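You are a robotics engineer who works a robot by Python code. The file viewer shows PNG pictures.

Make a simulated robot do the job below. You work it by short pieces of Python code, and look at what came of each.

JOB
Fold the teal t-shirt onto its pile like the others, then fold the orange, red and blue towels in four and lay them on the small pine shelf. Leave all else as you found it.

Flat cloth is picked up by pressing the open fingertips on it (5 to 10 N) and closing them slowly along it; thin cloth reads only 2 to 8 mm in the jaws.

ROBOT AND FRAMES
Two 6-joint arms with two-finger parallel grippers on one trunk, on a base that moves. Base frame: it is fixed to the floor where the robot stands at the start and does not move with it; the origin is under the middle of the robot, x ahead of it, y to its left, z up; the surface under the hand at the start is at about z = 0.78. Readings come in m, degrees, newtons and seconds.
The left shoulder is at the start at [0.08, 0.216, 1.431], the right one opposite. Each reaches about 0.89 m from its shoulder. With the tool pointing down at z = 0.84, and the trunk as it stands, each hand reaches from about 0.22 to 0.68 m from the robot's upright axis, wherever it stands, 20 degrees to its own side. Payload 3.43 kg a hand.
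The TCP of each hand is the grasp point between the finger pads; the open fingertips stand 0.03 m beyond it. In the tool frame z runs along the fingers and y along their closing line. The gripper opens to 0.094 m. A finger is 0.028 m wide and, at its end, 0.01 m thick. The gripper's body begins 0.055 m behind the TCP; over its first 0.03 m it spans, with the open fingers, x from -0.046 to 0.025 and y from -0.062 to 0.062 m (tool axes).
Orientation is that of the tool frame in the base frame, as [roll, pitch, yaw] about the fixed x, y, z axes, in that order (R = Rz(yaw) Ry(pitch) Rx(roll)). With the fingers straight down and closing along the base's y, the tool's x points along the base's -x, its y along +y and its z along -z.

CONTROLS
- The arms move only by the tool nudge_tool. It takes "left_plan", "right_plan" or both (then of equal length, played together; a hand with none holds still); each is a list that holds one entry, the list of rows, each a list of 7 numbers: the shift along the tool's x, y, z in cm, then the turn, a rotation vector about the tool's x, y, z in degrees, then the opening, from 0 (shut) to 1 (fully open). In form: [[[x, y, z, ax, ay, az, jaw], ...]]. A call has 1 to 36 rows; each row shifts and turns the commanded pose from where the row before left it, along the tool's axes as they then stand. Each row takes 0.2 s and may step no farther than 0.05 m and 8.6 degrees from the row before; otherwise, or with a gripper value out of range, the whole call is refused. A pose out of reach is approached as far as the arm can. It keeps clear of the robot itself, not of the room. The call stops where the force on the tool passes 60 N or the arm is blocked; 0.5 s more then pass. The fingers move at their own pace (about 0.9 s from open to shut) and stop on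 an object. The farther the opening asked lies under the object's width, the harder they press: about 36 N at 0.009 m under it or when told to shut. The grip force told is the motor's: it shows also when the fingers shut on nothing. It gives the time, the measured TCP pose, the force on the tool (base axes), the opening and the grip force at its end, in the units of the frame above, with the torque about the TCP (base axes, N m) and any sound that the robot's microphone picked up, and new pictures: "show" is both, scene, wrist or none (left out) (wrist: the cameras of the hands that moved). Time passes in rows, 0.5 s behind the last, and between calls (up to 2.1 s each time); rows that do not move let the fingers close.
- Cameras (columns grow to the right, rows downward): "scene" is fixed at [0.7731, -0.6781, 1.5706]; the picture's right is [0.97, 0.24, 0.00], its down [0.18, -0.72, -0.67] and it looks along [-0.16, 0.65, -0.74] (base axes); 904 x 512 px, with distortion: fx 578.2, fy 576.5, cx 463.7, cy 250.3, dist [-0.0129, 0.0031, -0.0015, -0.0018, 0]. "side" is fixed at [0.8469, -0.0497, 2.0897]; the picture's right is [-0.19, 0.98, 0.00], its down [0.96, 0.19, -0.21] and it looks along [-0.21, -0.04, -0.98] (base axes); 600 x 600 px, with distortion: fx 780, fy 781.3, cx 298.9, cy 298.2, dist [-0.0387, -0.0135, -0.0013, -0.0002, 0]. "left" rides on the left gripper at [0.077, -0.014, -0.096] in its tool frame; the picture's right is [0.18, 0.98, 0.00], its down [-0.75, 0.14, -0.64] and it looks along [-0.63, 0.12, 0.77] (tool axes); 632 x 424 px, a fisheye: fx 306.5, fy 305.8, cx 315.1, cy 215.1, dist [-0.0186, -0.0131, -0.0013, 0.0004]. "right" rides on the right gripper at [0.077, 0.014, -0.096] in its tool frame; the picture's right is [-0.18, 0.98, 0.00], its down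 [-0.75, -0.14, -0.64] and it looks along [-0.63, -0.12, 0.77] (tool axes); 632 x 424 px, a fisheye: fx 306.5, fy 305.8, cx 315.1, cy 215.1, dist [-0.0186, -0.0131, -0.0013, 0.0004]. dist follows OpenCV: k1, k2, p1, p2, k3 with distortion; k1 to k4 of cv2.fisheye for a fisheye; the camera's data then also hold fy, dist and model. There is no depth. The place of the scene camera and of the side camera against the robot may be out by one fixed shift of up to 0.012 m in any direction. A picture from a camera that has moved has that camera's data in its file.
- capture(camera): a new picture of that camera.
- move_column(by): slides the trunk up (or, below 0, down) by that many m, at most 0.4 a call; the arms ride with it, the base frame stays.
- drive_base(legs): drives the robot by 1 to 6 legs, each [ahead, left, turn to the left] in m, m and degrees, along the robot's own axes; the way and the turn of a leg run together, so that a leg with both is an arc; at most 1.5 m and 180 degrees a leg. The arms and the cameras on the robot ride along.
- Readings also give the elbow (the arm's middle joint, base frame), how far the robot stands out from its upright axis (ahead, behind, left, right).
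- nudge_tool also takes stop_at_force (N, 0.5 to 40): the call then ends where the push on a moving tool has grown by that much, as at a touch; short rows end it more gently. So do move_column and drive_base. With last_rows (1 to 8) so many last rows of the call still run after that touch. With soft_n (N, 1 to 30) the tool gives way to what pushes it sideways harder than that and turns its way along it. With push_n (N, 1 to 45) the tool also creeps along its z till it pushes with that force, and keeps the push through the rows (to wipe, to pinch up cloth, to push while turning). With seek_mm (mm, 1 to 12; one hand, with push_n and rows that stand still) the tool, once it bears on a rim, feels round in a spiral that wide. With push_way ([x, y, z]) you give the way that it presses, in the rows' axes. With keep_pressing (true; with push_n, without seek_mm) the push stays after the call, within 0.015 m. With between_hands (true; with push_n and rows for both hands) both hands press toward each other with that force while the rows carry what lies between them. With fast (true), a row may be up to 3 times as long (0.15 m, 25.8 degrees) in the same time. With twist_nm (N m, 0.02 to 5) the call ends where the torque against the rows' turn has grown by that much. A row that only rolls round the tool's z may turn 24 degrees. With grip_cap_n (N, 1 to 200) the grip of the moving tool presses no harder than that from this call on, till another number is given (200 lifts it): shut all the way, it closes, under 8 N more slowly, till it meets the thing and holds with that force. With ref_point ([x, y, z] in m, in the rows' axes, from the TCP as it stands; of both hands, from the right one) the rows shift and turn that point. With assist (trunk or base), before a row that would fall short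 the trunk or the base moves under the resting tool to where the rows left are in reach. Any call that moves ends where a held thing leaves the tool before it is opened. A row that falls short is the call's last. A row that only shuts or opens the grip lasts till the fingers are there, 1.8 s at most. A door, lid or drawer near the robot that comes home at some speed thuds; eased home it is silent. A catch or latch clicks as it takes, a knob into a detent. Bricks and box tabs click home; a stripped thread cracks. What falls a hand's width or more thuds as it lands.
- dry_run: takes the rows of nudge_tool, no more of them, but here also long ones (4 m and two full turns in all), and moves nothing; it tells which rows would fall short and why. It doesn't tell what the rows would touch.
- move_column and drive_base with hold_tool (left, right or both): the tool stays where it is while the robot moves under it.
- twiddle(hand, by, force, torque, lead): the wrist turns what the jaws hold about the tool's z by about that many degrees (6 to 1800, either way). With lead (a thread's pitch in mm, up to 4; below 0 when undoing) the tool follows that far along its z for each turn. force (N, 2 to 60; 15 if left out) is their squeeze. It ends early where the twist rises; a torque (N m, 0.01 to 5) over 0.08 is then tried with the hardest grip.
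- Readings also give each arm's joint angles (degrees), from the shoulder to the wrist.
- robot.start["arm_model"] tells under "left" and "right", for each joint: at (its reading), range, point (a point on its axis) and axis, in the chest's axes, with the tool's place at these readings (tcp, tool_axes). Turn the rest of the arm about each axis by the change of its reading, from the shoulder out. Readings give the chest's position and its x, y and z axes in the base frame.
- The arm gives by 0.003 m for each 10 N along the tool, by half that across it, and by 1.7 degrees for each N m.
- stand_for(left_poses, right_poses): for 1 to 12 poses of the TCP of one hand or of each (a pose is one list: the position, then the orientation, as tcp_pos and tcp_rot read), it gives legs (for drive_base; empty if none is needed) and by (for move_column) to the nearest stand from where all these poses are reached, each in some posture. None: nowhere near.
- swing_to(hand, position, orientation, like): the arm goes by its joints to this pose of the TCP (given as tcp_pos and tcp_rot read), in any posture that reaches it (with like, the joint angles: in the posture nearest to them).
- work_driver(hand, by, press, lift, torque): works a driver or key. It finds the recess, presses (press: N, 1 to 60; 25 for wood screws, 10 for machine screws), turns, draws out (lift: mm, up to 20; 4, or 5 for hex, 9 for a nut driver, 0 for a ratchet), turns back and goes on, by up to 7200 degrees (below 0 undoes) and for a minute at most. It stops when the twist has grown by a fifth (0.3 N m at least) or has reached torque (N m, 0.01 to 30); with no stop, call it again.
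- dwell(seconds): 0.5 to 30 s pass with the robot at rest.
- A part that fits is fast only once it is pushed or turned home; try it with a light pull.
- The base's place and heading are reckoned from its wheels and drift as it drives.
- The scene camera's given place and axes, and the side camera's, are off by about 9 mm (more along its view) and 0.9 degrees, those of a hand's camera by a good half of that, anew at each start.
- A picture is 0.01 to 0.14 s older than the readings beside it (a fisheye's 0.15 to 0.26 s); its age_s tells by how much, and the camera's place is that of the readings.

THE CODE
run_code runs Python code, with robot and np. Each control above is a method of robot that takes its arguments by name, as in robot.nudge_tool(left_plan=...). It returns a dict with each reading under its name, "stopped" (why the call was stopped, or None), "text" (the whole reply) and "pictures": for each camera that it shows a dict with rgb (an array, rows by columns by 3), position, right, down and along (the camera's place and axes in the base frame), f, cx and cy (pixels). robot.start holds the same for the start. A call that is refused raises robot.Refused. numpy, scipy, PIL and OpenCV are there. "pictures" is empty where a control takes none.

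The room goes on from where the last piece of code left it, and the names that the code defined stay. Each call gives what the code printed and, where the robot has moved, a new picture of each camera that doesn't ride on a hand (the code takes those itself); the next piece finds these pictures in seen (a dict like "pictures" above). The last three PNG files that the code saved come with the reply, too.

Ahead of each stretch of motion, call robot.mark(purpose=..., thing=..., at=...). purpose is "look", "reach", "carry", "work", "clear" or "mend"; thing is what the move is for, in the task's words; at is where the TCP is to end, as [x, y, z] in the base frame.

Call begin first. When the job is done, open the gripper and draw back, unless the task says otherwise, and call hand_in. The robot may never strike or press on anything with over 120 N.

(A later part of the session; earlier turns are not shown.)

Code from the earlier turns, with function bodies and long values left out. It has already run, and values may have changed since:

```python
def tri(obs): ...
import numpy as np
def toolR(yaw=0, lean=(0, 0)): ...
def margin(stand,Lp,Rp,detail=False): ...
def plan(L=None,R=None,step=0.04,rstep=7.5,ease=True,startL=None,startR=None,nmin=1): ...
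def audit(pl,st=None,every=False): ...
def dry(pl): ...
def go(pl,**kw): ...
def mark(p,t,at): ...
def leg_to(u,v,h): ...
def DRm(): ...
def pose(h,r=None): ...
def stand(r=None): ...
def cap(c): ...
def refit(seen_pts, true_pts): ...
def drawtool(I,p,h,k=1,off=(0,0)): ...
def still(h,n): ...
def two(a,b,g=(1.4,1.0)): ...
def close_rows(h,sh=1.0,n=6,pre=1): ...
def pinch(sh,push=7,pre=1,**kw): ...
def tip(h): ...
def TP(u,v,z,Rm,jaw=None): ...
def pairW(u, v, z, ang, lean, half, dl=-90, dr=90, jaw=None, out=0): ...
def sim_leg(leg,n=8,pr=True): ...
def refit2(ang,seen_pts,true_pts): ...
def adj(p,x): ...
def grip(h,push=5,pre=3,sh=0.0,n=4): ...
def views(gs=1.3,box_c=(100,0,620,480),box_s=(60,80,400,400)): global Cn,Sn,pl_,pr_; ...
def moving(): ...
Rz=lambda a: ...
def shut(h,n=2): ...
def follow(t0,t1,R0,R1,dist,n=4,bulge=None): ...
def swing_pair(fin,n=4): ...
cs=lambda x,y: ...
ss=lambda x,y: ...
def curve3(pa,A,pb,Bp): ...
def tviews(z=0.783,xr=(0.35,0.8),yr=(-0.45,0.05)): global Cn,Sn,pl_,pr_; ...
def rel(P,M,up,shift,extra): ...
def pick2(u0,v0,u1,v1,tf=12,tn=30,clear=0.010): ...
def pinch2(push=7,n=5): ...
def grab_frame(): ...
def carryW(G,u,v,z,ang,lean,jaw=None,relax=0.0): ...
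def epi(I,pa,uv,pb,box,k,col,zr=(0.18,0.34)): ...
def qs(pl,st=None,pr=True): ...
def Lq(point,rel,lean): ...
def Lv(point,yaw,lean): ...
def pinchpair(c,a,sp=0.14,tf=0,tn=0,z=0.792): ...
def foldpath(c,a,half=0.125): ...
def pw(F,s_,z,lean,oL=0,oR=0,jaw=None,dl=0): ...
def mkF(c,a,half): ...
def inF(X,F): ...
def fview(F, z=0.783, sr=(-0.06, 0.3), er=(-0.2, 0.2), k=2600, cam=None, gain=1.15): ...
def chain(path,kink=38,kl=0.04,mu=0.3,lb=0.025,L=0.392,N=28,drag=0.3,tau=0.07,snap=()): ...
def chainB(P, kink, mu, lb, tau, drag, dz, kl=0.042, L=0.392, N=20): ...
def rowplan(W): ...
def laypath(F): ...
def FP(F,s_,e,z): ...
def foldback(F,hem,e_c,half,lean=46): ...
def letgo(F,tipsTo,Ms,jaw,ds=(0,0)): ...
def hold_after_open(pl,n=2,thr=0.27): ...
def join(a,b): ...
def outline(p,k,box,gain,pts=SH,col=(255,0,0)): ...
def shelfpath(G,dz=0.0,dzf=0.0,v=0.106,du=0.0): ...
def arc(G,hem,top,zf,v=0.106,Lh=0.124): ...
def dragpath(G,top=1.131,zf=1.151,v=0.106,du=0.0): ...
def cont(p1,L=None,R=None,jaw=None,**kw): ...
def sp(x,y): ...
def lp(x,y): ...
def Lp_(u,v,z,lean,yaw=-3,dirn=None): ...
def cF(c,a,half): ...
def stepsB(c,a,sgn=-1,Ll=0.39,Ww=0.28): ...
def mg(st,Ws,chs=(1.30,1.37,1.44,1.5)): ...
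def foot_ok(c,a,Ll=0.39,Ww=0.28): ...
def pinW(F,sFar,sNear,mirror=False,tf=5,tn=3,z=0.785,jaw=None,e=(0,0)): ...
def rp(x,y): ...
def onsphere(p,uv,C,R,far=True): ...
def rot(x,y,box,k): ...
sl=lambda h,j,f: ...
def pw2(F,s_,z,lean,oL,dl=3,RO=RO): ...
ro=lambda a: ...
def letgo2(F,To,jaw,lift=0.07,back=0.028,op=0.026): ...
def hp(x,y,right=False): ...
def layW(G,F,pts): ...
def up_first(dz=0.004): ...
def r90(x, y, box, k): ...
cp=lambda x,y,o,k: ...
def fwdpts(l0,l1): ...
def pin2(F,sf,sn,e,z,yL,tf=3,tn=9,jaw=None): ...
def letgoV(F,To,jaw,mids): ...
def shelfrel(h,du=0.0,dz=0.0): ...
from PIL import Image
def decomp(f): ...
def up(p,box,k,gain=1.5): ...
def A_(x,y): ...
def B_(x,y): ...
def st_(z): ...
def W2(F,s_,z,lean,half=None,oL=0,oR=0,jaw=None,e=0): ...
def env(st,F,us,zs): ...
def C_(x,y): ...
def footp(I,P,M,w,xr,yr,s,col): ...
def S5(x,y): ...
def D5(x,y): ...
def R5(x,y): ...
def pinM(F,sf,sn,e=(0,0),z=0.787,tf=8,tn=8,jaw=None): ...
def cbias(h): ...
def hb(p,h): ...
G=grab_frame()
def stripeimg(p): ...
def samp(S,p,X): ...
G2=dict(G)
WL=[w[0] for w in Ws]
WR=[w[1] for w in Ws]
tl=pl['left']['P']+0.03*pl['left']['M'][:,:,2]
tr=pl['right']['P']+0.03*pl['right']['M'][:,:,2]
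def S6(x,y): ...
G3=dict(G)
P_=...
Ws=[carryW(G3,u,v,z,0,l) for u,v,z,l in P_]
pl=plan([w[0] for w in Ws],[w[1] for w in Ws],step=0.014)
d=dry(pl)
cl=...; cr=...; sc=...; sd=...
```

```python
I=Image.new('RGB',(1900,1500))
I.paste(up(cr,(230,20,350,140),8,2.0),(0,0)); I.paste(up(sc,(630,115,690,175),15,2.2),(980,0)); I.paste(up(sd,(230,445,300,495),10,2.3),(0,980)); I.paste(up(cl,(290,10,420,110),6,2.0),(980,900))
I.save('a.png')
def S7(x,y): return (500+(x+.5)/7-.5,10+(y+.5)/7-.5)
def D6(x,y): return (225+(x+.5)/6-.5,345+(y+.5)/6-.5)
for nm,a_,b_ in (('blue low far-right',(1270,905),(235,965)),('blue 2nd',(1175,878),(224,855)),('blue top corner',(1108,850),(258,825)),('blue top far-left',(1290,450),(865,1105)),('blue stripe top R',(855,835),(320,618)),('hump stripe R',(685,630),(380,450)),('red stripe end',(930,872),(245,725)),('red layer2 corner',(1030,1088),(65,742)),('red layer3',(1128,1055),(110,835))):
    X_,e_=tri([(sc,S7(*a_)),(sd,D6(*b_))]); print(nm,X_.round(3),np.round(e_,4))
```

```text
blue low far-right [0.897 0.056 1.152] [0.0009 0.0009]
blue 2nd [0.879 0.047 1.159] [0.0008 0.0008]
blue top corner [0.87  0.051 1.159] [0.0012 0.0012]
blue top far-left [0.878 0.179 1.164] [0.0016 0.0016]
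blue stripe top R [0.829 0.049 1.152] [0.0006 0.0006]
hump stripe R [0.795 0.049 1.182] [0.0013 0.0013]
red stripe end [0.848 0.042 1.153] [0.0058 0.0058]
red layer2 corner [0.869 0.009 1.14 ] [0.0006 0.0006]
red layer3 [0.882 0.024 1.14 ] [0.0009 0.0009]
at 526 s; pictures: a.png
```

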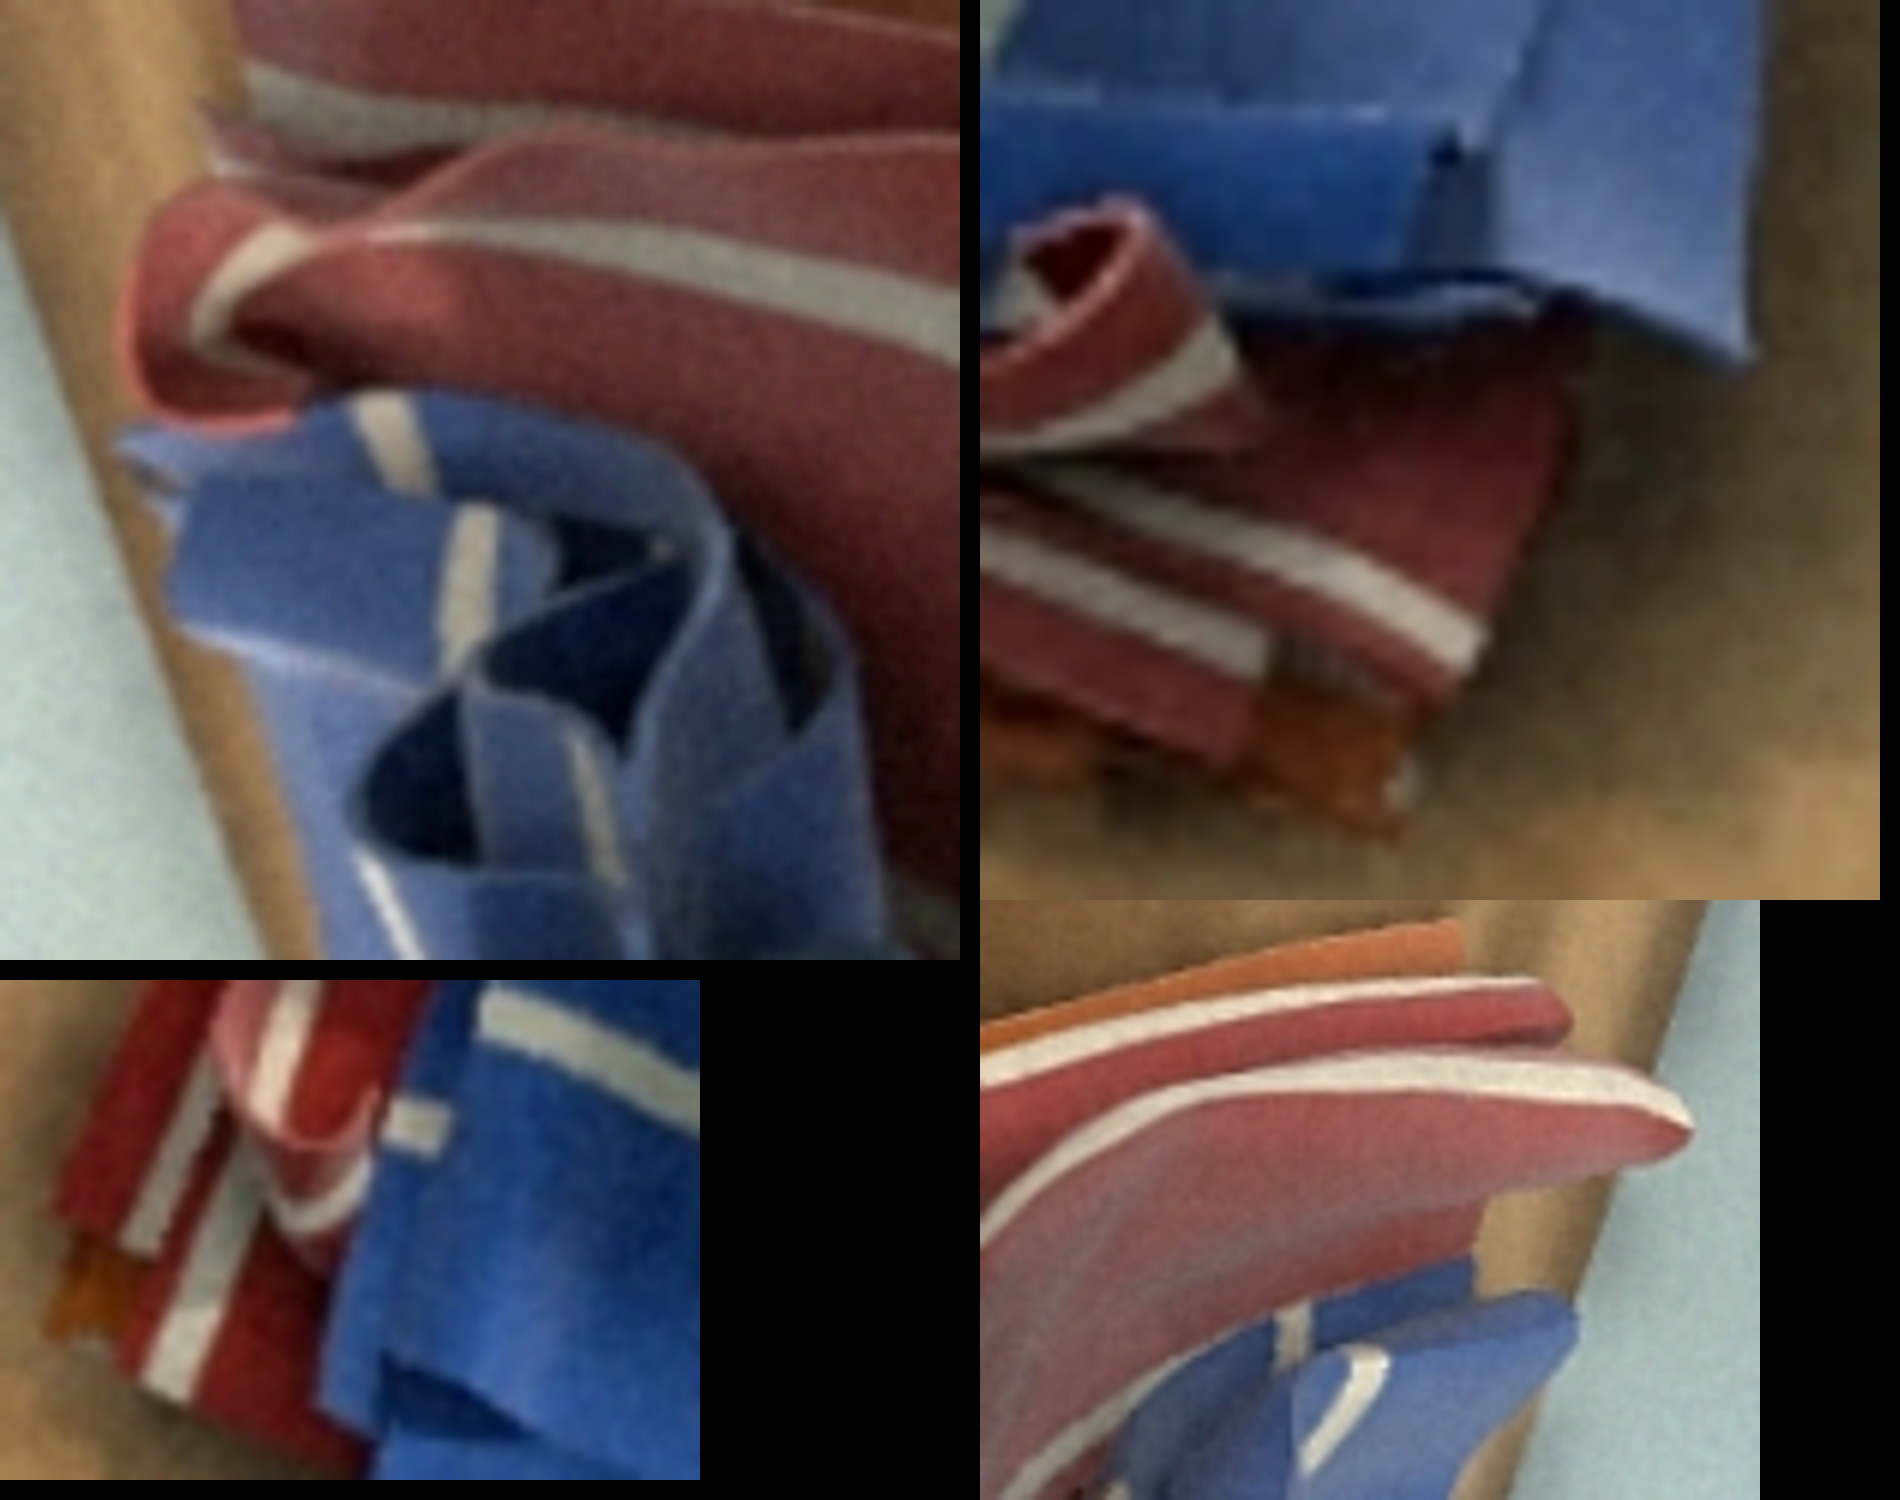

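```python
a_=shelfrel('left'); b_=shelfrel('right')
p1=rowplan([[a_[1],b_[1]]]*2+[[a_[2],b_[2]]])
pl=cont(p1,[a_[3]],[b_[3]],step=0.02); audit(pl); d=dry(pl)
if 'every row' in d['text']:
    mark('clear','blue towel',(a_[3][0]+b_[3][0])/2)
    r=go(pl,grip_cap_n=200)
    cl=cap('left'); cr=cap('right'); sc=cap('scene'); sd=cap('side')
    I=Image.new('RGB',(1264,1696)); I.paste(up(cl,(0,0,632,424),2,1.6),(0,0)); I.paste(up(cr,(0,0,632,424),2,1.6),(0,848)); I.save('c.png')
    up(sc,(500,10,720,190),7,1.8).save('a.png'); up(sd,(225,345,455,555),6,1.9).save('b.png'); print(tip('left'),tip('right'))
```

```text
rows 7 tightest [((0.038, 0), 'two'), ((0.043, 0), 'leftshelf'), ((0.043, 0), 'rightshelf'), ((0.065, 6), 'rightcol'), ((0.077, 6), 'leftcol')]
DRY every row is in reach
t=527.9 stop=None stand=[0.002, 0.076, 0.063, 1.503]
  l uvz=[0.7001, 0.165, 1.2306] yaw=-91 lean=(55,-18) F=[0.1, -2.4, -1.1] w=0.0301 g=0 q=[-11, 24, 0, 102, 2, -71, -84]
  r uvz=[0.701, 0.0657, 1.2312] yaw=89 lean=(55,13) F=[1.7, 1.5, -2.7] w=0.0294 g=0 q=[-21, 28, 0, 96, -11, -70, -74]
  left joints allow a turn about the tool's z of: [80.0, -250.0]
  right joints allow a turn about the tool's z of: [240.0, -90.0]
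[0.72422077 0.15950306 1.2136948 ] [0.7253463  0.06967687 1.21417663]
at 528 s; pictures: scene, side, c.png, a.png, b.png
```

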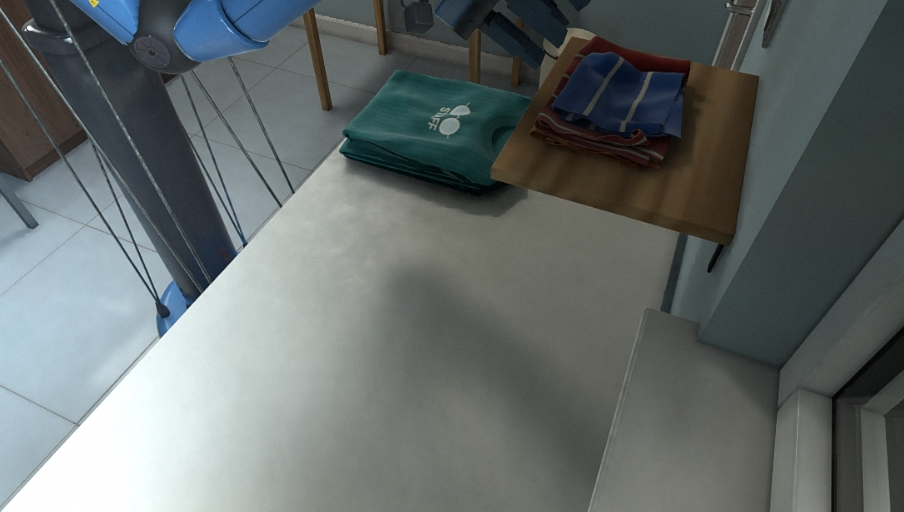

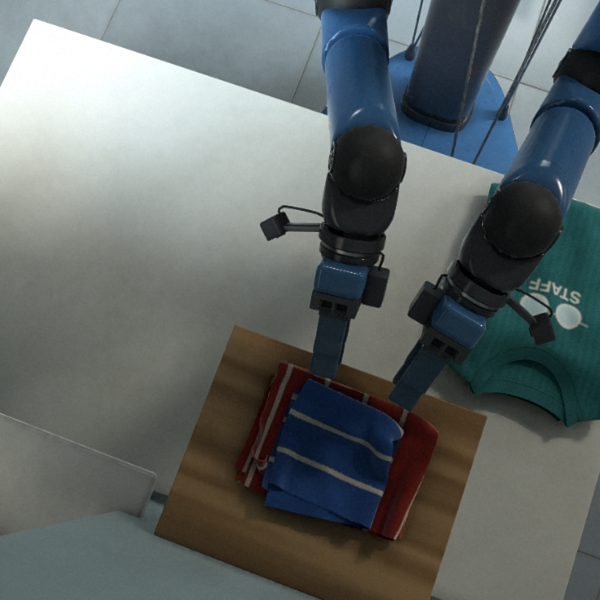

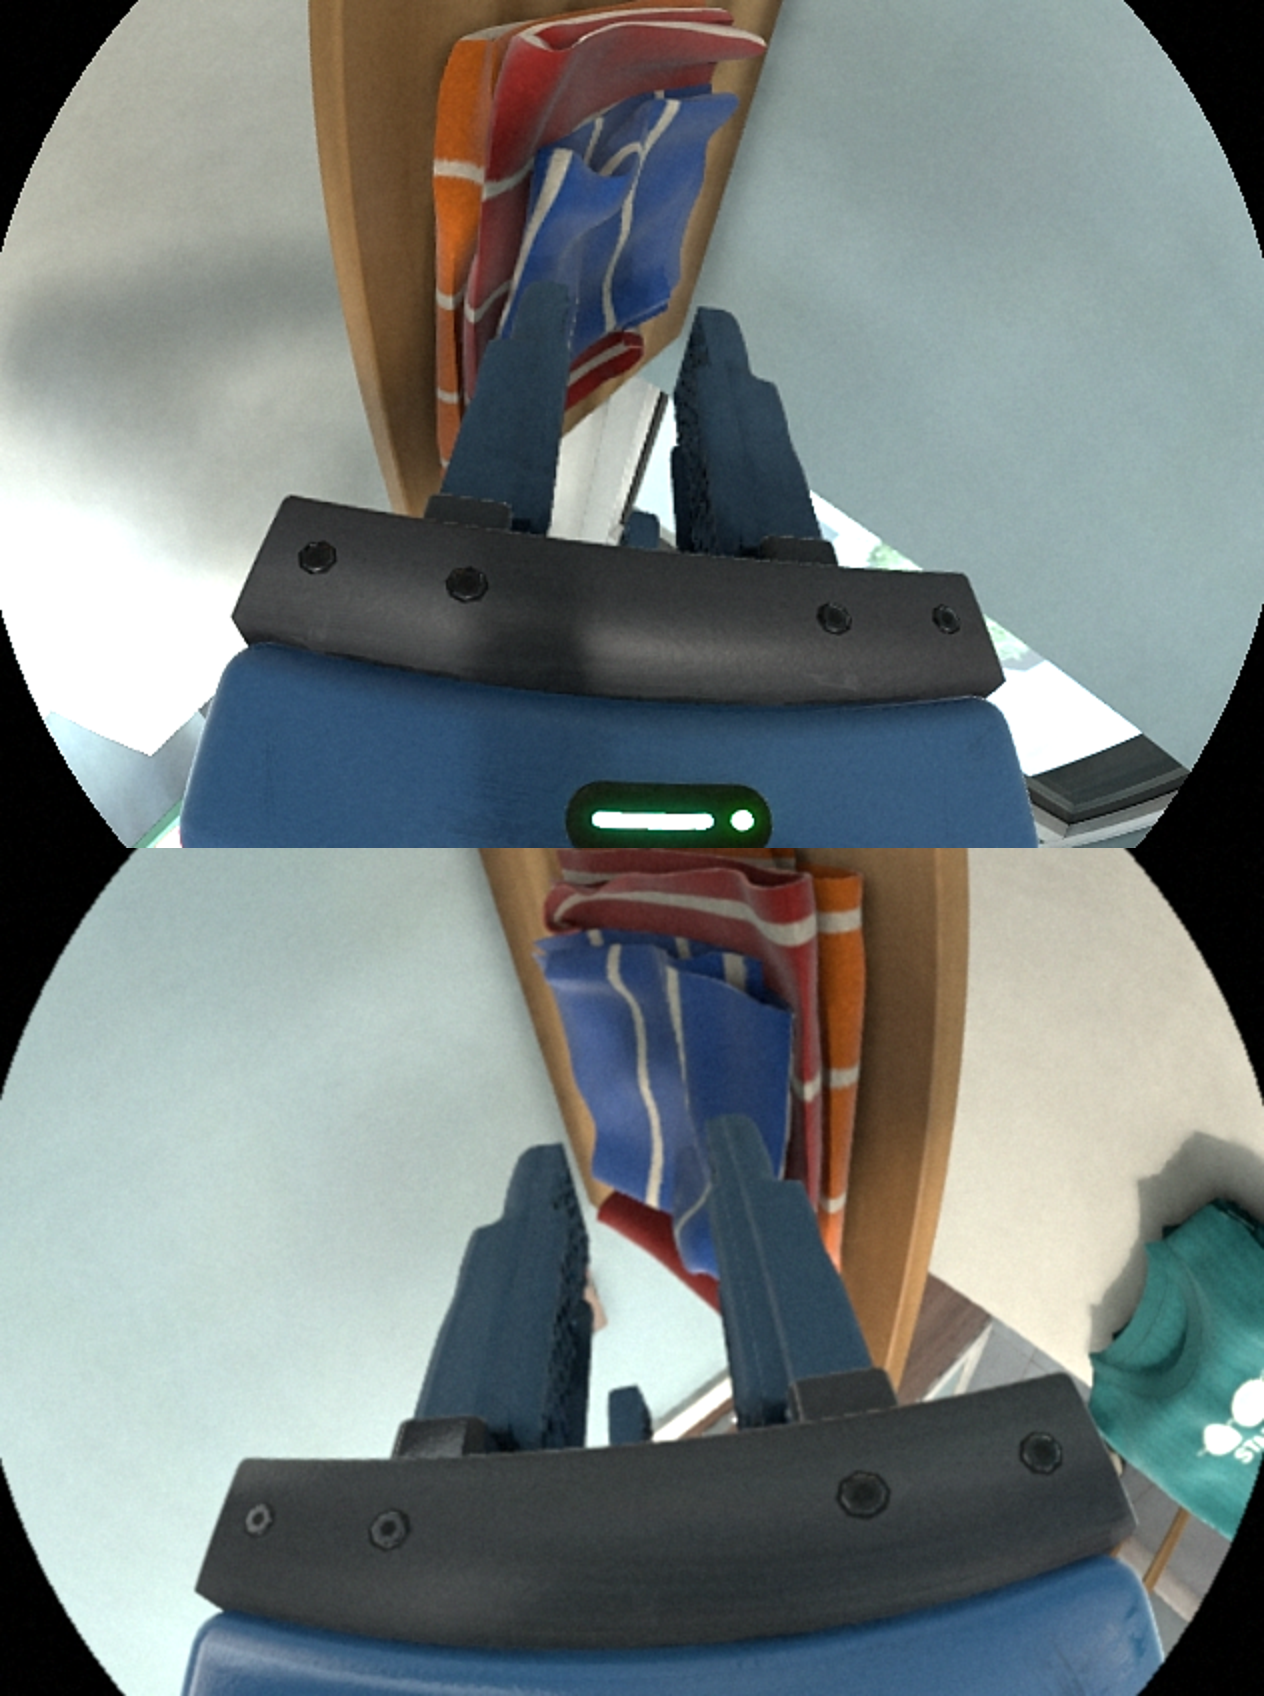

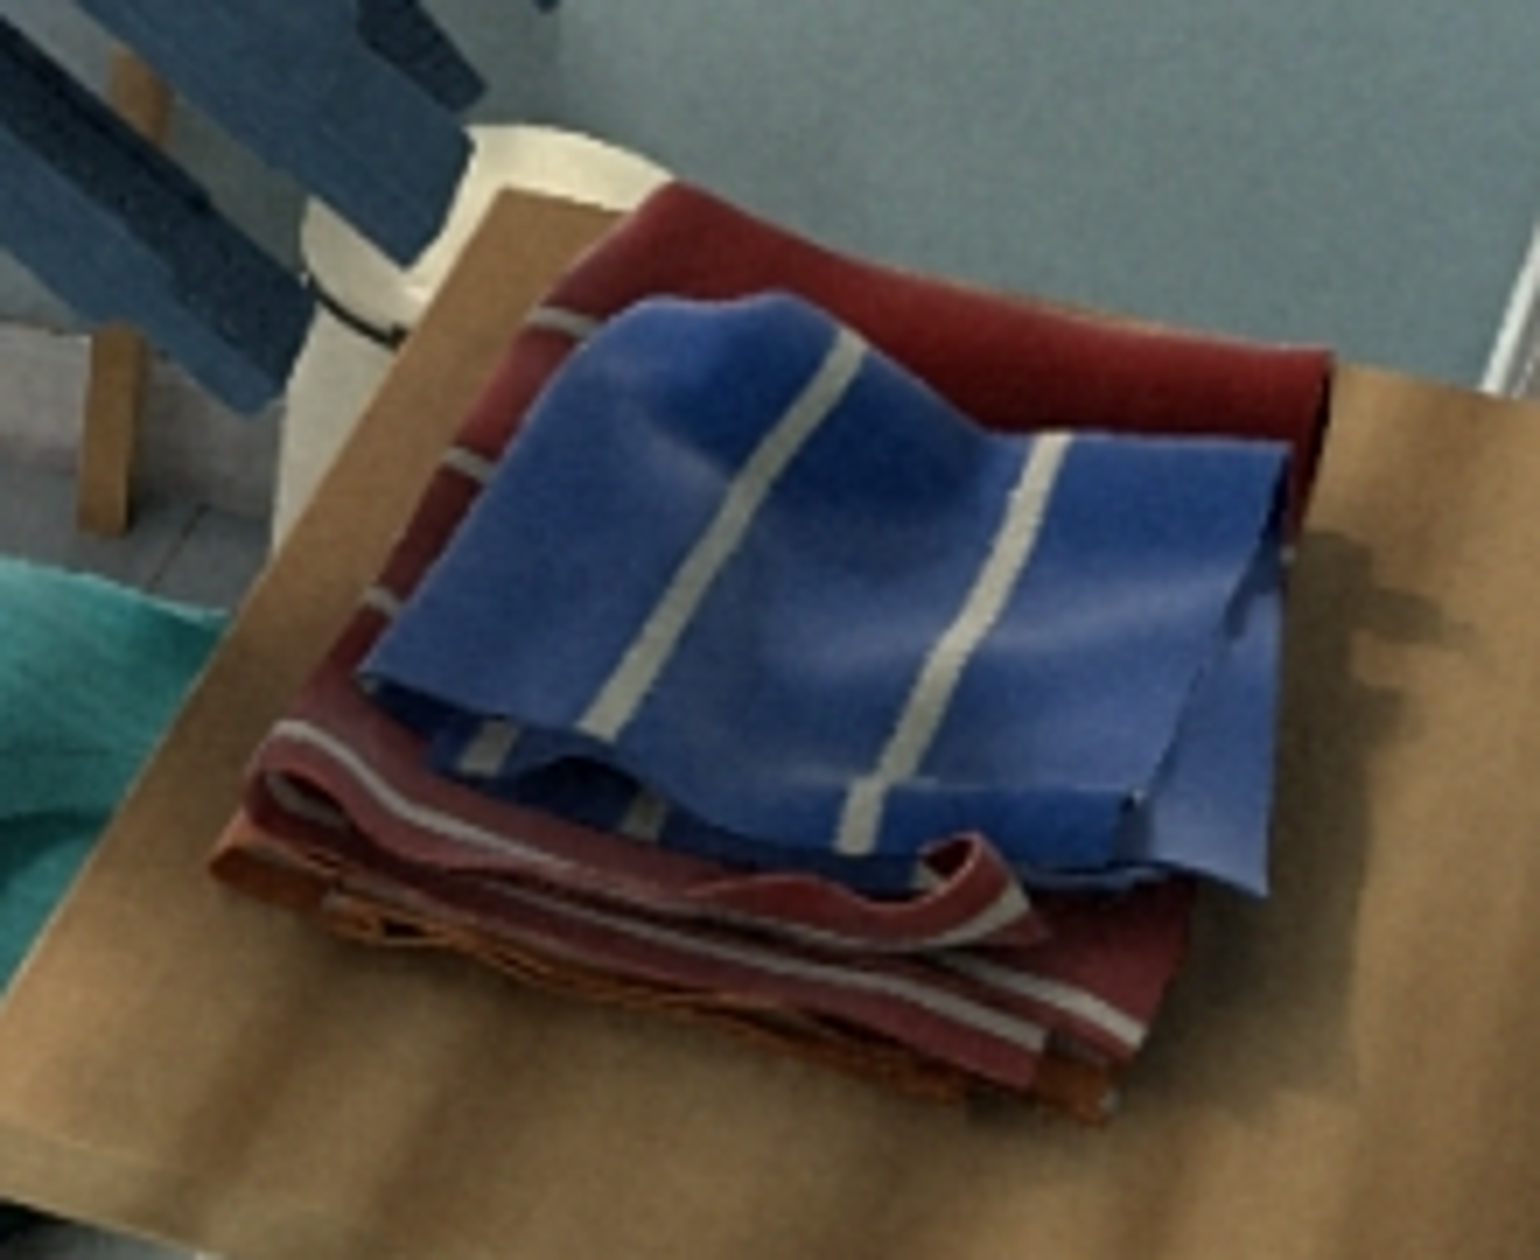

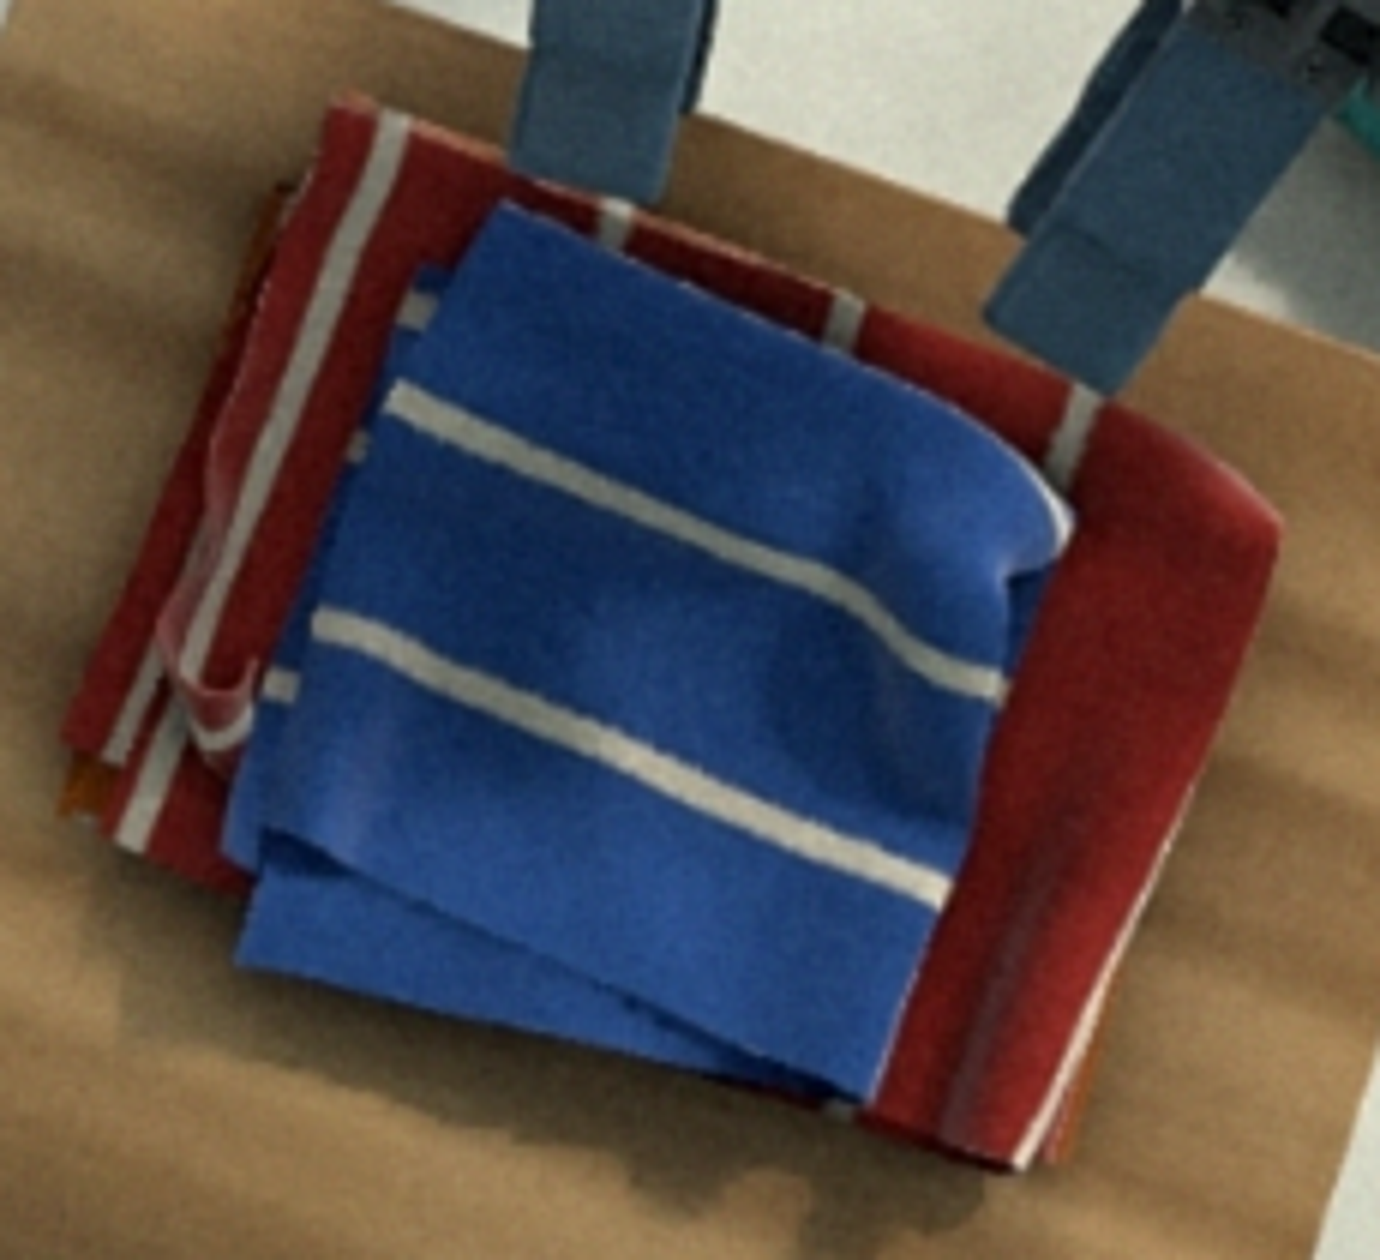

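```python
for nm,a_,b_ in (('loop top',(975,833),(212,692)),('corner',(920,848),(253,660)),('hem',(870,897),(162,635)),('hem2',(800,875),(205,540)),('stripe bend',(1022,900),(205,742)),('foot',(1045,940),(222,772)),('blue fold R',(358,678),(505,203)),('blue hump L',(785,292),(1005,580)),('blue inner R',(435,745),(420,268))):
    X_,e_=tri([(sc,S7(*a_)),(sd,D6(*b_))]); print(nm,X_.round(3),np.round(e_,4))
a_=up(sc,(470,10,590,90),8,1.8); drawtool(a_,sc,'right',8,(470,10))
b_=up(sd,(290,335,370,395),11,1.8); drawtool(b_,sd,'right',11,(290,335))
I=Image.new('RGB',(1840,660)); I.paste(a_,(0,0)); I.paste(b_,(960,0)); I.save('a.png')
S=stand(); Lrest=TP(0.62,0.24,1.25,pose('left')[1])
for l in (30,34,38,42,46):
    for dirn in (0,10):
        M=Rz(dirn)@toolR(90-dirn,(l,8)); print(l,dirn,margin(S,Lrest,TP(0.888,0.003,1.152,M),True)[:2],margin(S,Lrest,TP(0.80,0.02,1.18,M),True)[:1])
```

```text
loop top [0.849 0.034 1.167] [0.0011 0.0011]
corner [0.841 0.039 1.159] [0.0009 0.0009]
hem [0.839 0.021 1.16 ] [0.004 0.004]
hem2 [0.823 0.023 1.16 ] [0.0002 0.0002]
stripe bend [0.859 0.036 1.156] [0.0008 0.0008]
foot [0.863 0.041 1.146] [0.0004 0.0004]
blue fold R [0.739 0.055 1.154] [0.0007 0.0007]
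blue hump L [0.78  0.171 1.178] [0.002 0.002]
blue inner R [0.757 0.044 1.153] [0.0008 0.0008]
30 0 [(-0.031, 'rightreach'), (0.059, 'rightshelf')] [(0.056, 'rightreach')]
30 10 [(-0.035, 'rightreach'), (0.061, 'rightshelf')] [(0.053, 'rightreach')]
34 0 [(-0.02, 'rightreach'), (0.053, 'rightshelf')] [(0.067, 'rightreach')]
34 10 [(-0.024, 'rightreach'), (0.055, 'rightshelf')] [(0.065, 'rightreach')]
38 0 [(-0.01, 'rightreach'), (0.046, 'rightshelf')] [(0.072, 'leftcol')]
38 10 [(-0.013, 'rightreach'), (0.048, 'rightshelf')] [(0.072, 'leftcol')]
42 0 [(-0.0, 'rightreach'), (0.039, 'rightshelf')] [(0.067, 'rightshelf')]
42 10 [(-0.004, 'rightreach'), (0.041, 'rightshelf')] [(0.069, 'rightshelf')]
46 0 [(0.008, 'rightreach'), (0.032, 'rightshelf')] [(0.06, 'rightshelf')]
46 10 [(0.005, 'rightreach'), (0.034, 'rightshelf')] [(0.062, 'rightshelf')]
at 528 s; pictures: a.png
```

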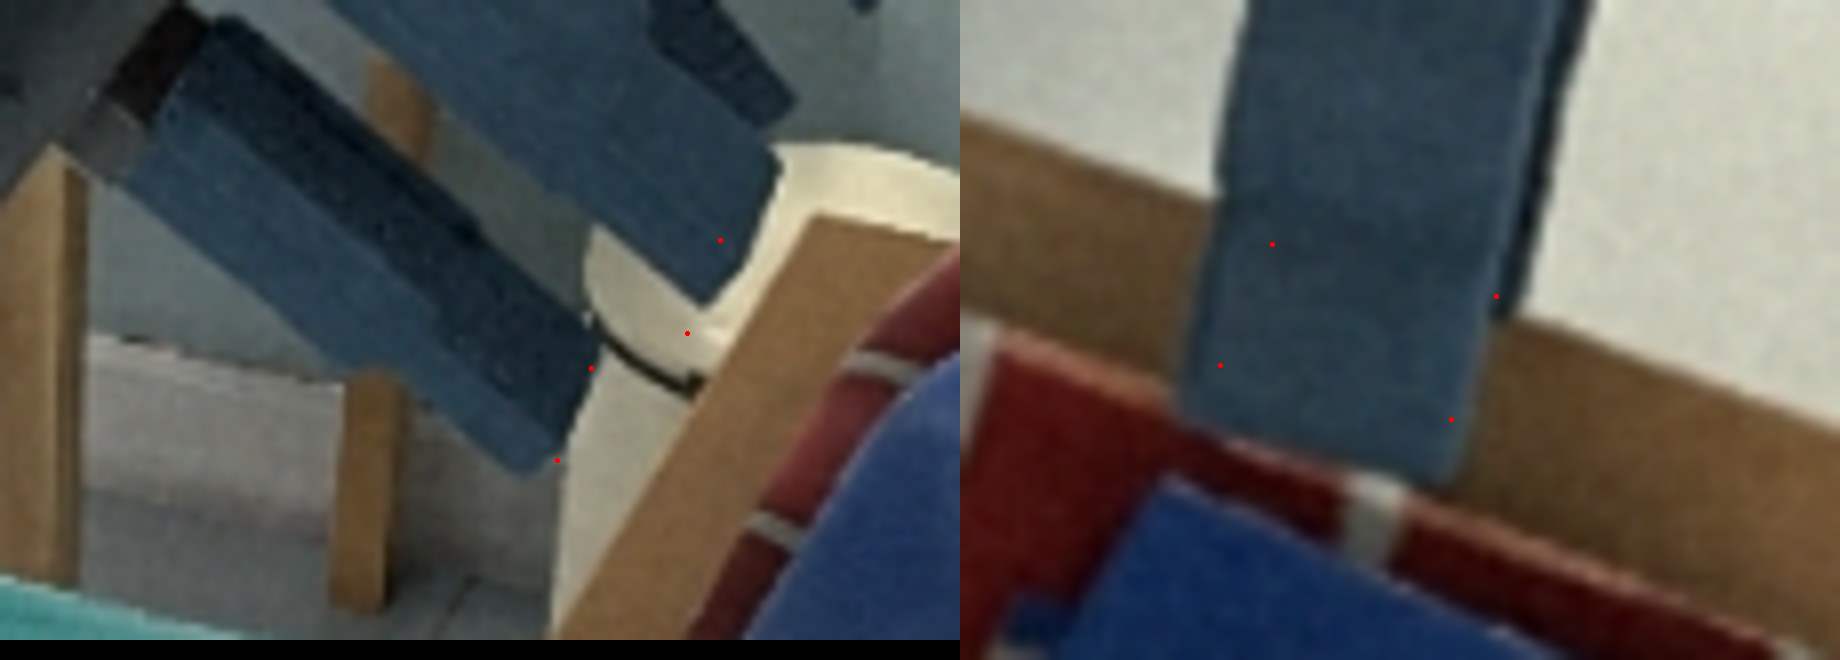

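```python
MLc=pose('left')[1]
WL=[TP(0.675,0.195,1.232,MLc,0.055),TP(0.625,0.245,1.245,MLc,0.085),TP(0.61,0.26,1.248,MLc,0.09)]
WR=[TP(0.772,0.032,1.205,toolR(90,(44,8)),0.006),TP(0.803,0.022,1.178,toolR(90,(38,6)),0.0),TP(0.816,0.021,1.159,toolR(90,(37,6)),0.0)]
pl=plan(WL,WR,step=0.02); audit(pl); d=dry(pl)
if 'every row' in d['text']:
    mark('mend','red towel',WR[-1][0])
    r=go(pl)
    cr=cap('right'); sc=cap('scene'); sd=cap('side')
    I=Image.new('RGB',(1900,1400)); I.paste(up(cr,(200,60,400,220),6,1.9),(0,0)); I.paste(up(sd,(225,400,310,510),8,2.1),(1210,0)); I.paste(up(sc,(580,100,700,175),6,2.1),(0,960)); I.save('a.png'); print(tip('right'))
```

```text
rows 10 tightest [((0.037, 0), 'two'), ((0.054, 10), 'rightreach'), ((0.055, 10), 'rightshelf'), ((0.065, 0), 'rightcol'), ((0.069, 10), 'leftel')]
DRY every row is in reach
t=530.3 stop=None stand=[0.002, 0.076, 0.063, 1.503]
  l uvz=[0.5859, 0.2654, 1.2657] yaw=-91 lean=(55,-18) F=[0.1, -1.8, -0.5] w=0.0883 g=0 q=[2, 12, 0, 129, 12, -87, -92]
  r uvz=[0.7977, 0.018, 1.1826] yaw=88 lean=(37,7) F=[0.2, 2.2, -0.2] w=0.0000 g=28 q=[-13, 48, 0, 59, -2, -70, -77]
  left joints allow a turn about the tool's z of: [80.0, -260.0]
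  right joints allow a turn about the tool's z of: [250.0, -90.0]
[0.81569984 0.02103792 1.15879079]
at 530 s; pictures: scene, side, a.png
```

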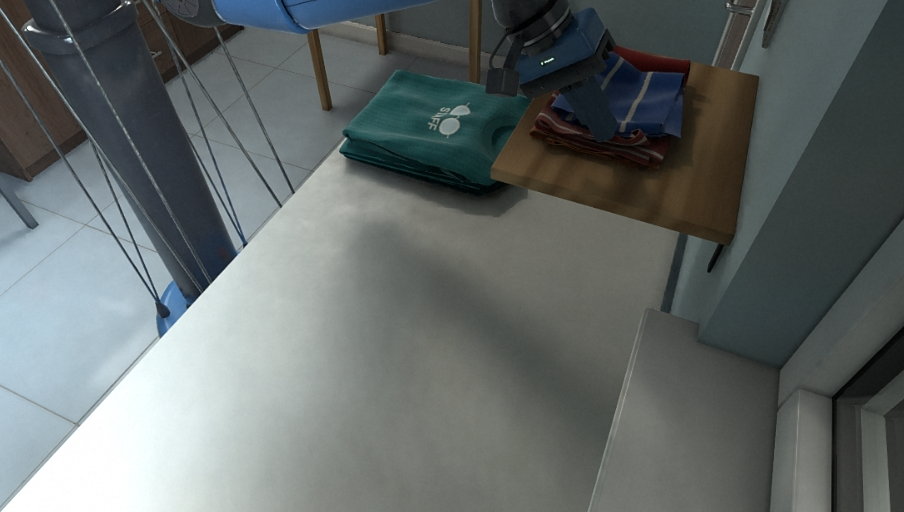

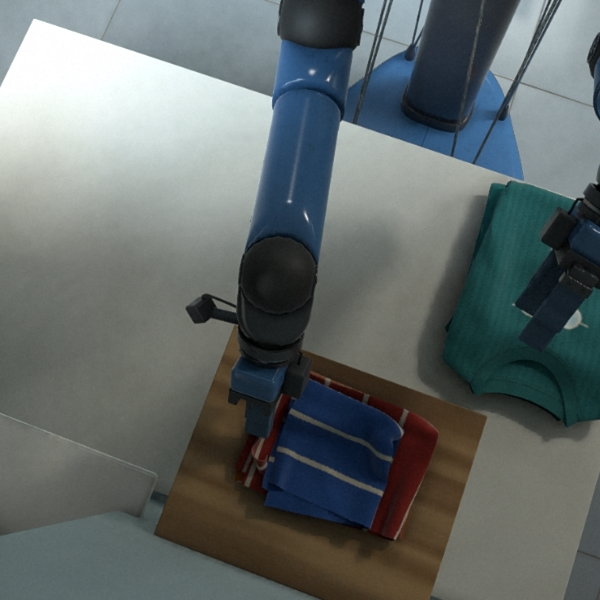

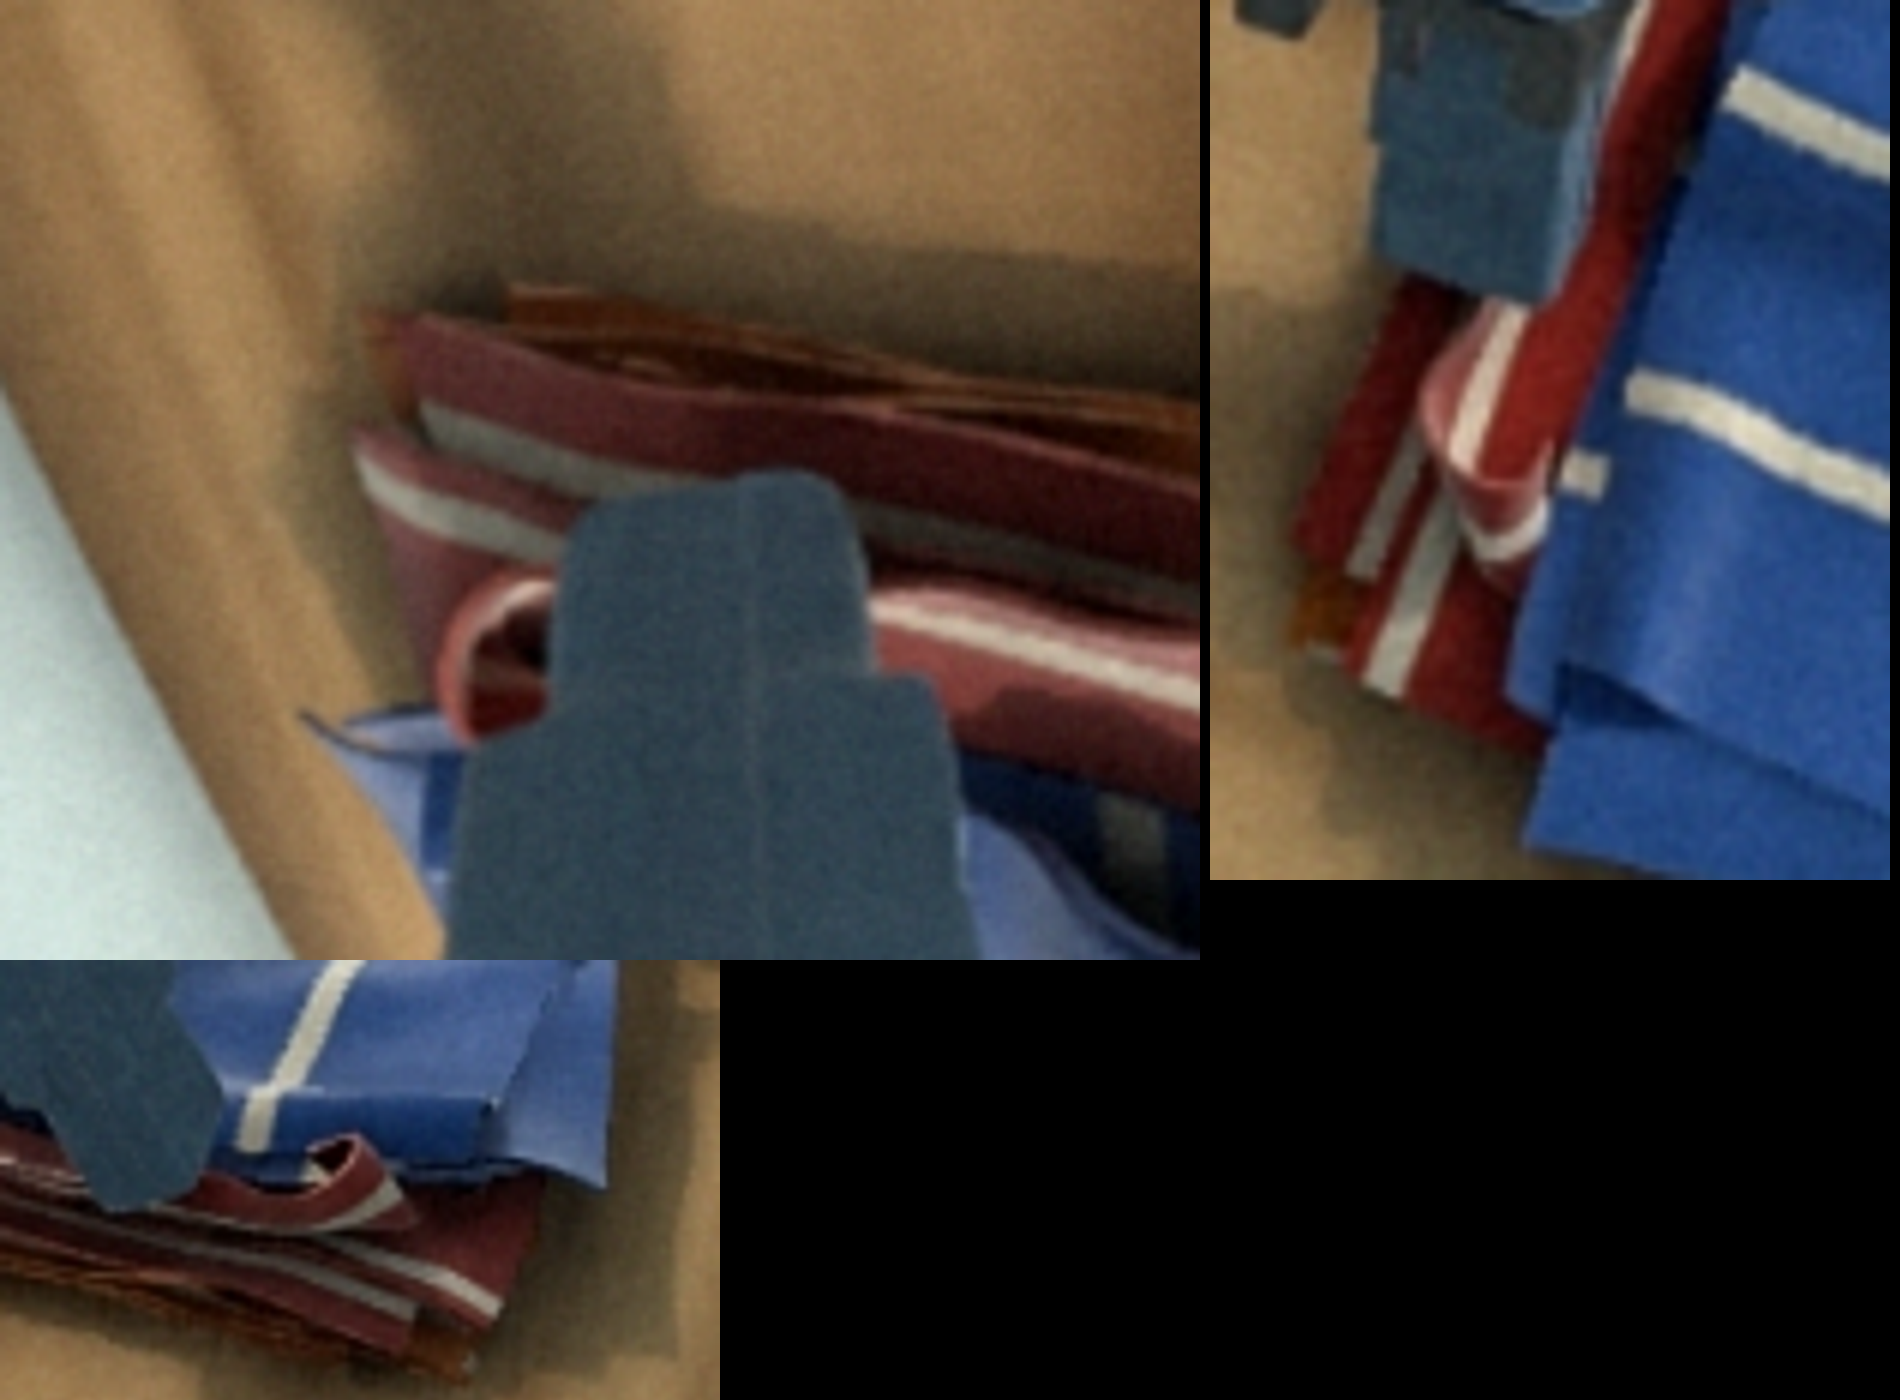

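```python
WR=[TP(0.832,0.023,1.154,toolR(90,(38,4)),0.0),TP(0.858,0.021,1.152,toolR(90,(41,3)),0.0),TP(0.883,0.016,1.151,toolR(90,(45,3)),0.0)]
pl=plan(R=WR,step=0.009); audit(pl); d=dry(pl)
if 'every row' in d['text']:
    mark('mend','red towel',WR[-1][0])
    r=go(pl)
    cr=cap('right'); sc=cap('scene'); sd=cap('side')
    I=Image.new('RGB',(1900,1500)); I.paste(up(cr,(200,60,440,220),5,1.9),(0,0)); I.paste(up(sd,(215,420,300,530),8,2.1),(1210,0)); I.paste(up(sc,(560,90,700,190),7,2.1),(0,800)); I.save('a.png'); print(tip('right'))
```

```text
rows 9 tightest [((0.005, 9), 'rightreach'), ((0.033, 9), 'rightshelf'), ((0.069, 0), 'leftel')]
DRY every row is in reach
t=532.9 stop=None stand=[0.002, 0.076, 0.063, 1.503]
  l uvz=[0.5861, 0.2655, 1.2654] yaw=-91 lean=(55,-18) F=[0.1, -1.8, -0.6] w=0.0883 g=0 q=[2, 12, 0, 129, 12, -87, -92]
  r uvz=[0.8616, 0.0148, 1.1718] yaw=88 lean=(45,4) F=[0.5, 1.7, -1.2] w=0.0000 g=28 q=[-13, 60, 0, 29, -9, -45, -74]
  right joints allow a turn about the tool's z of: [240.0, -100.0]
[0.8827999  0.01625802 1.15057702]
at 533 s; pictures: scene, side, a.png
```

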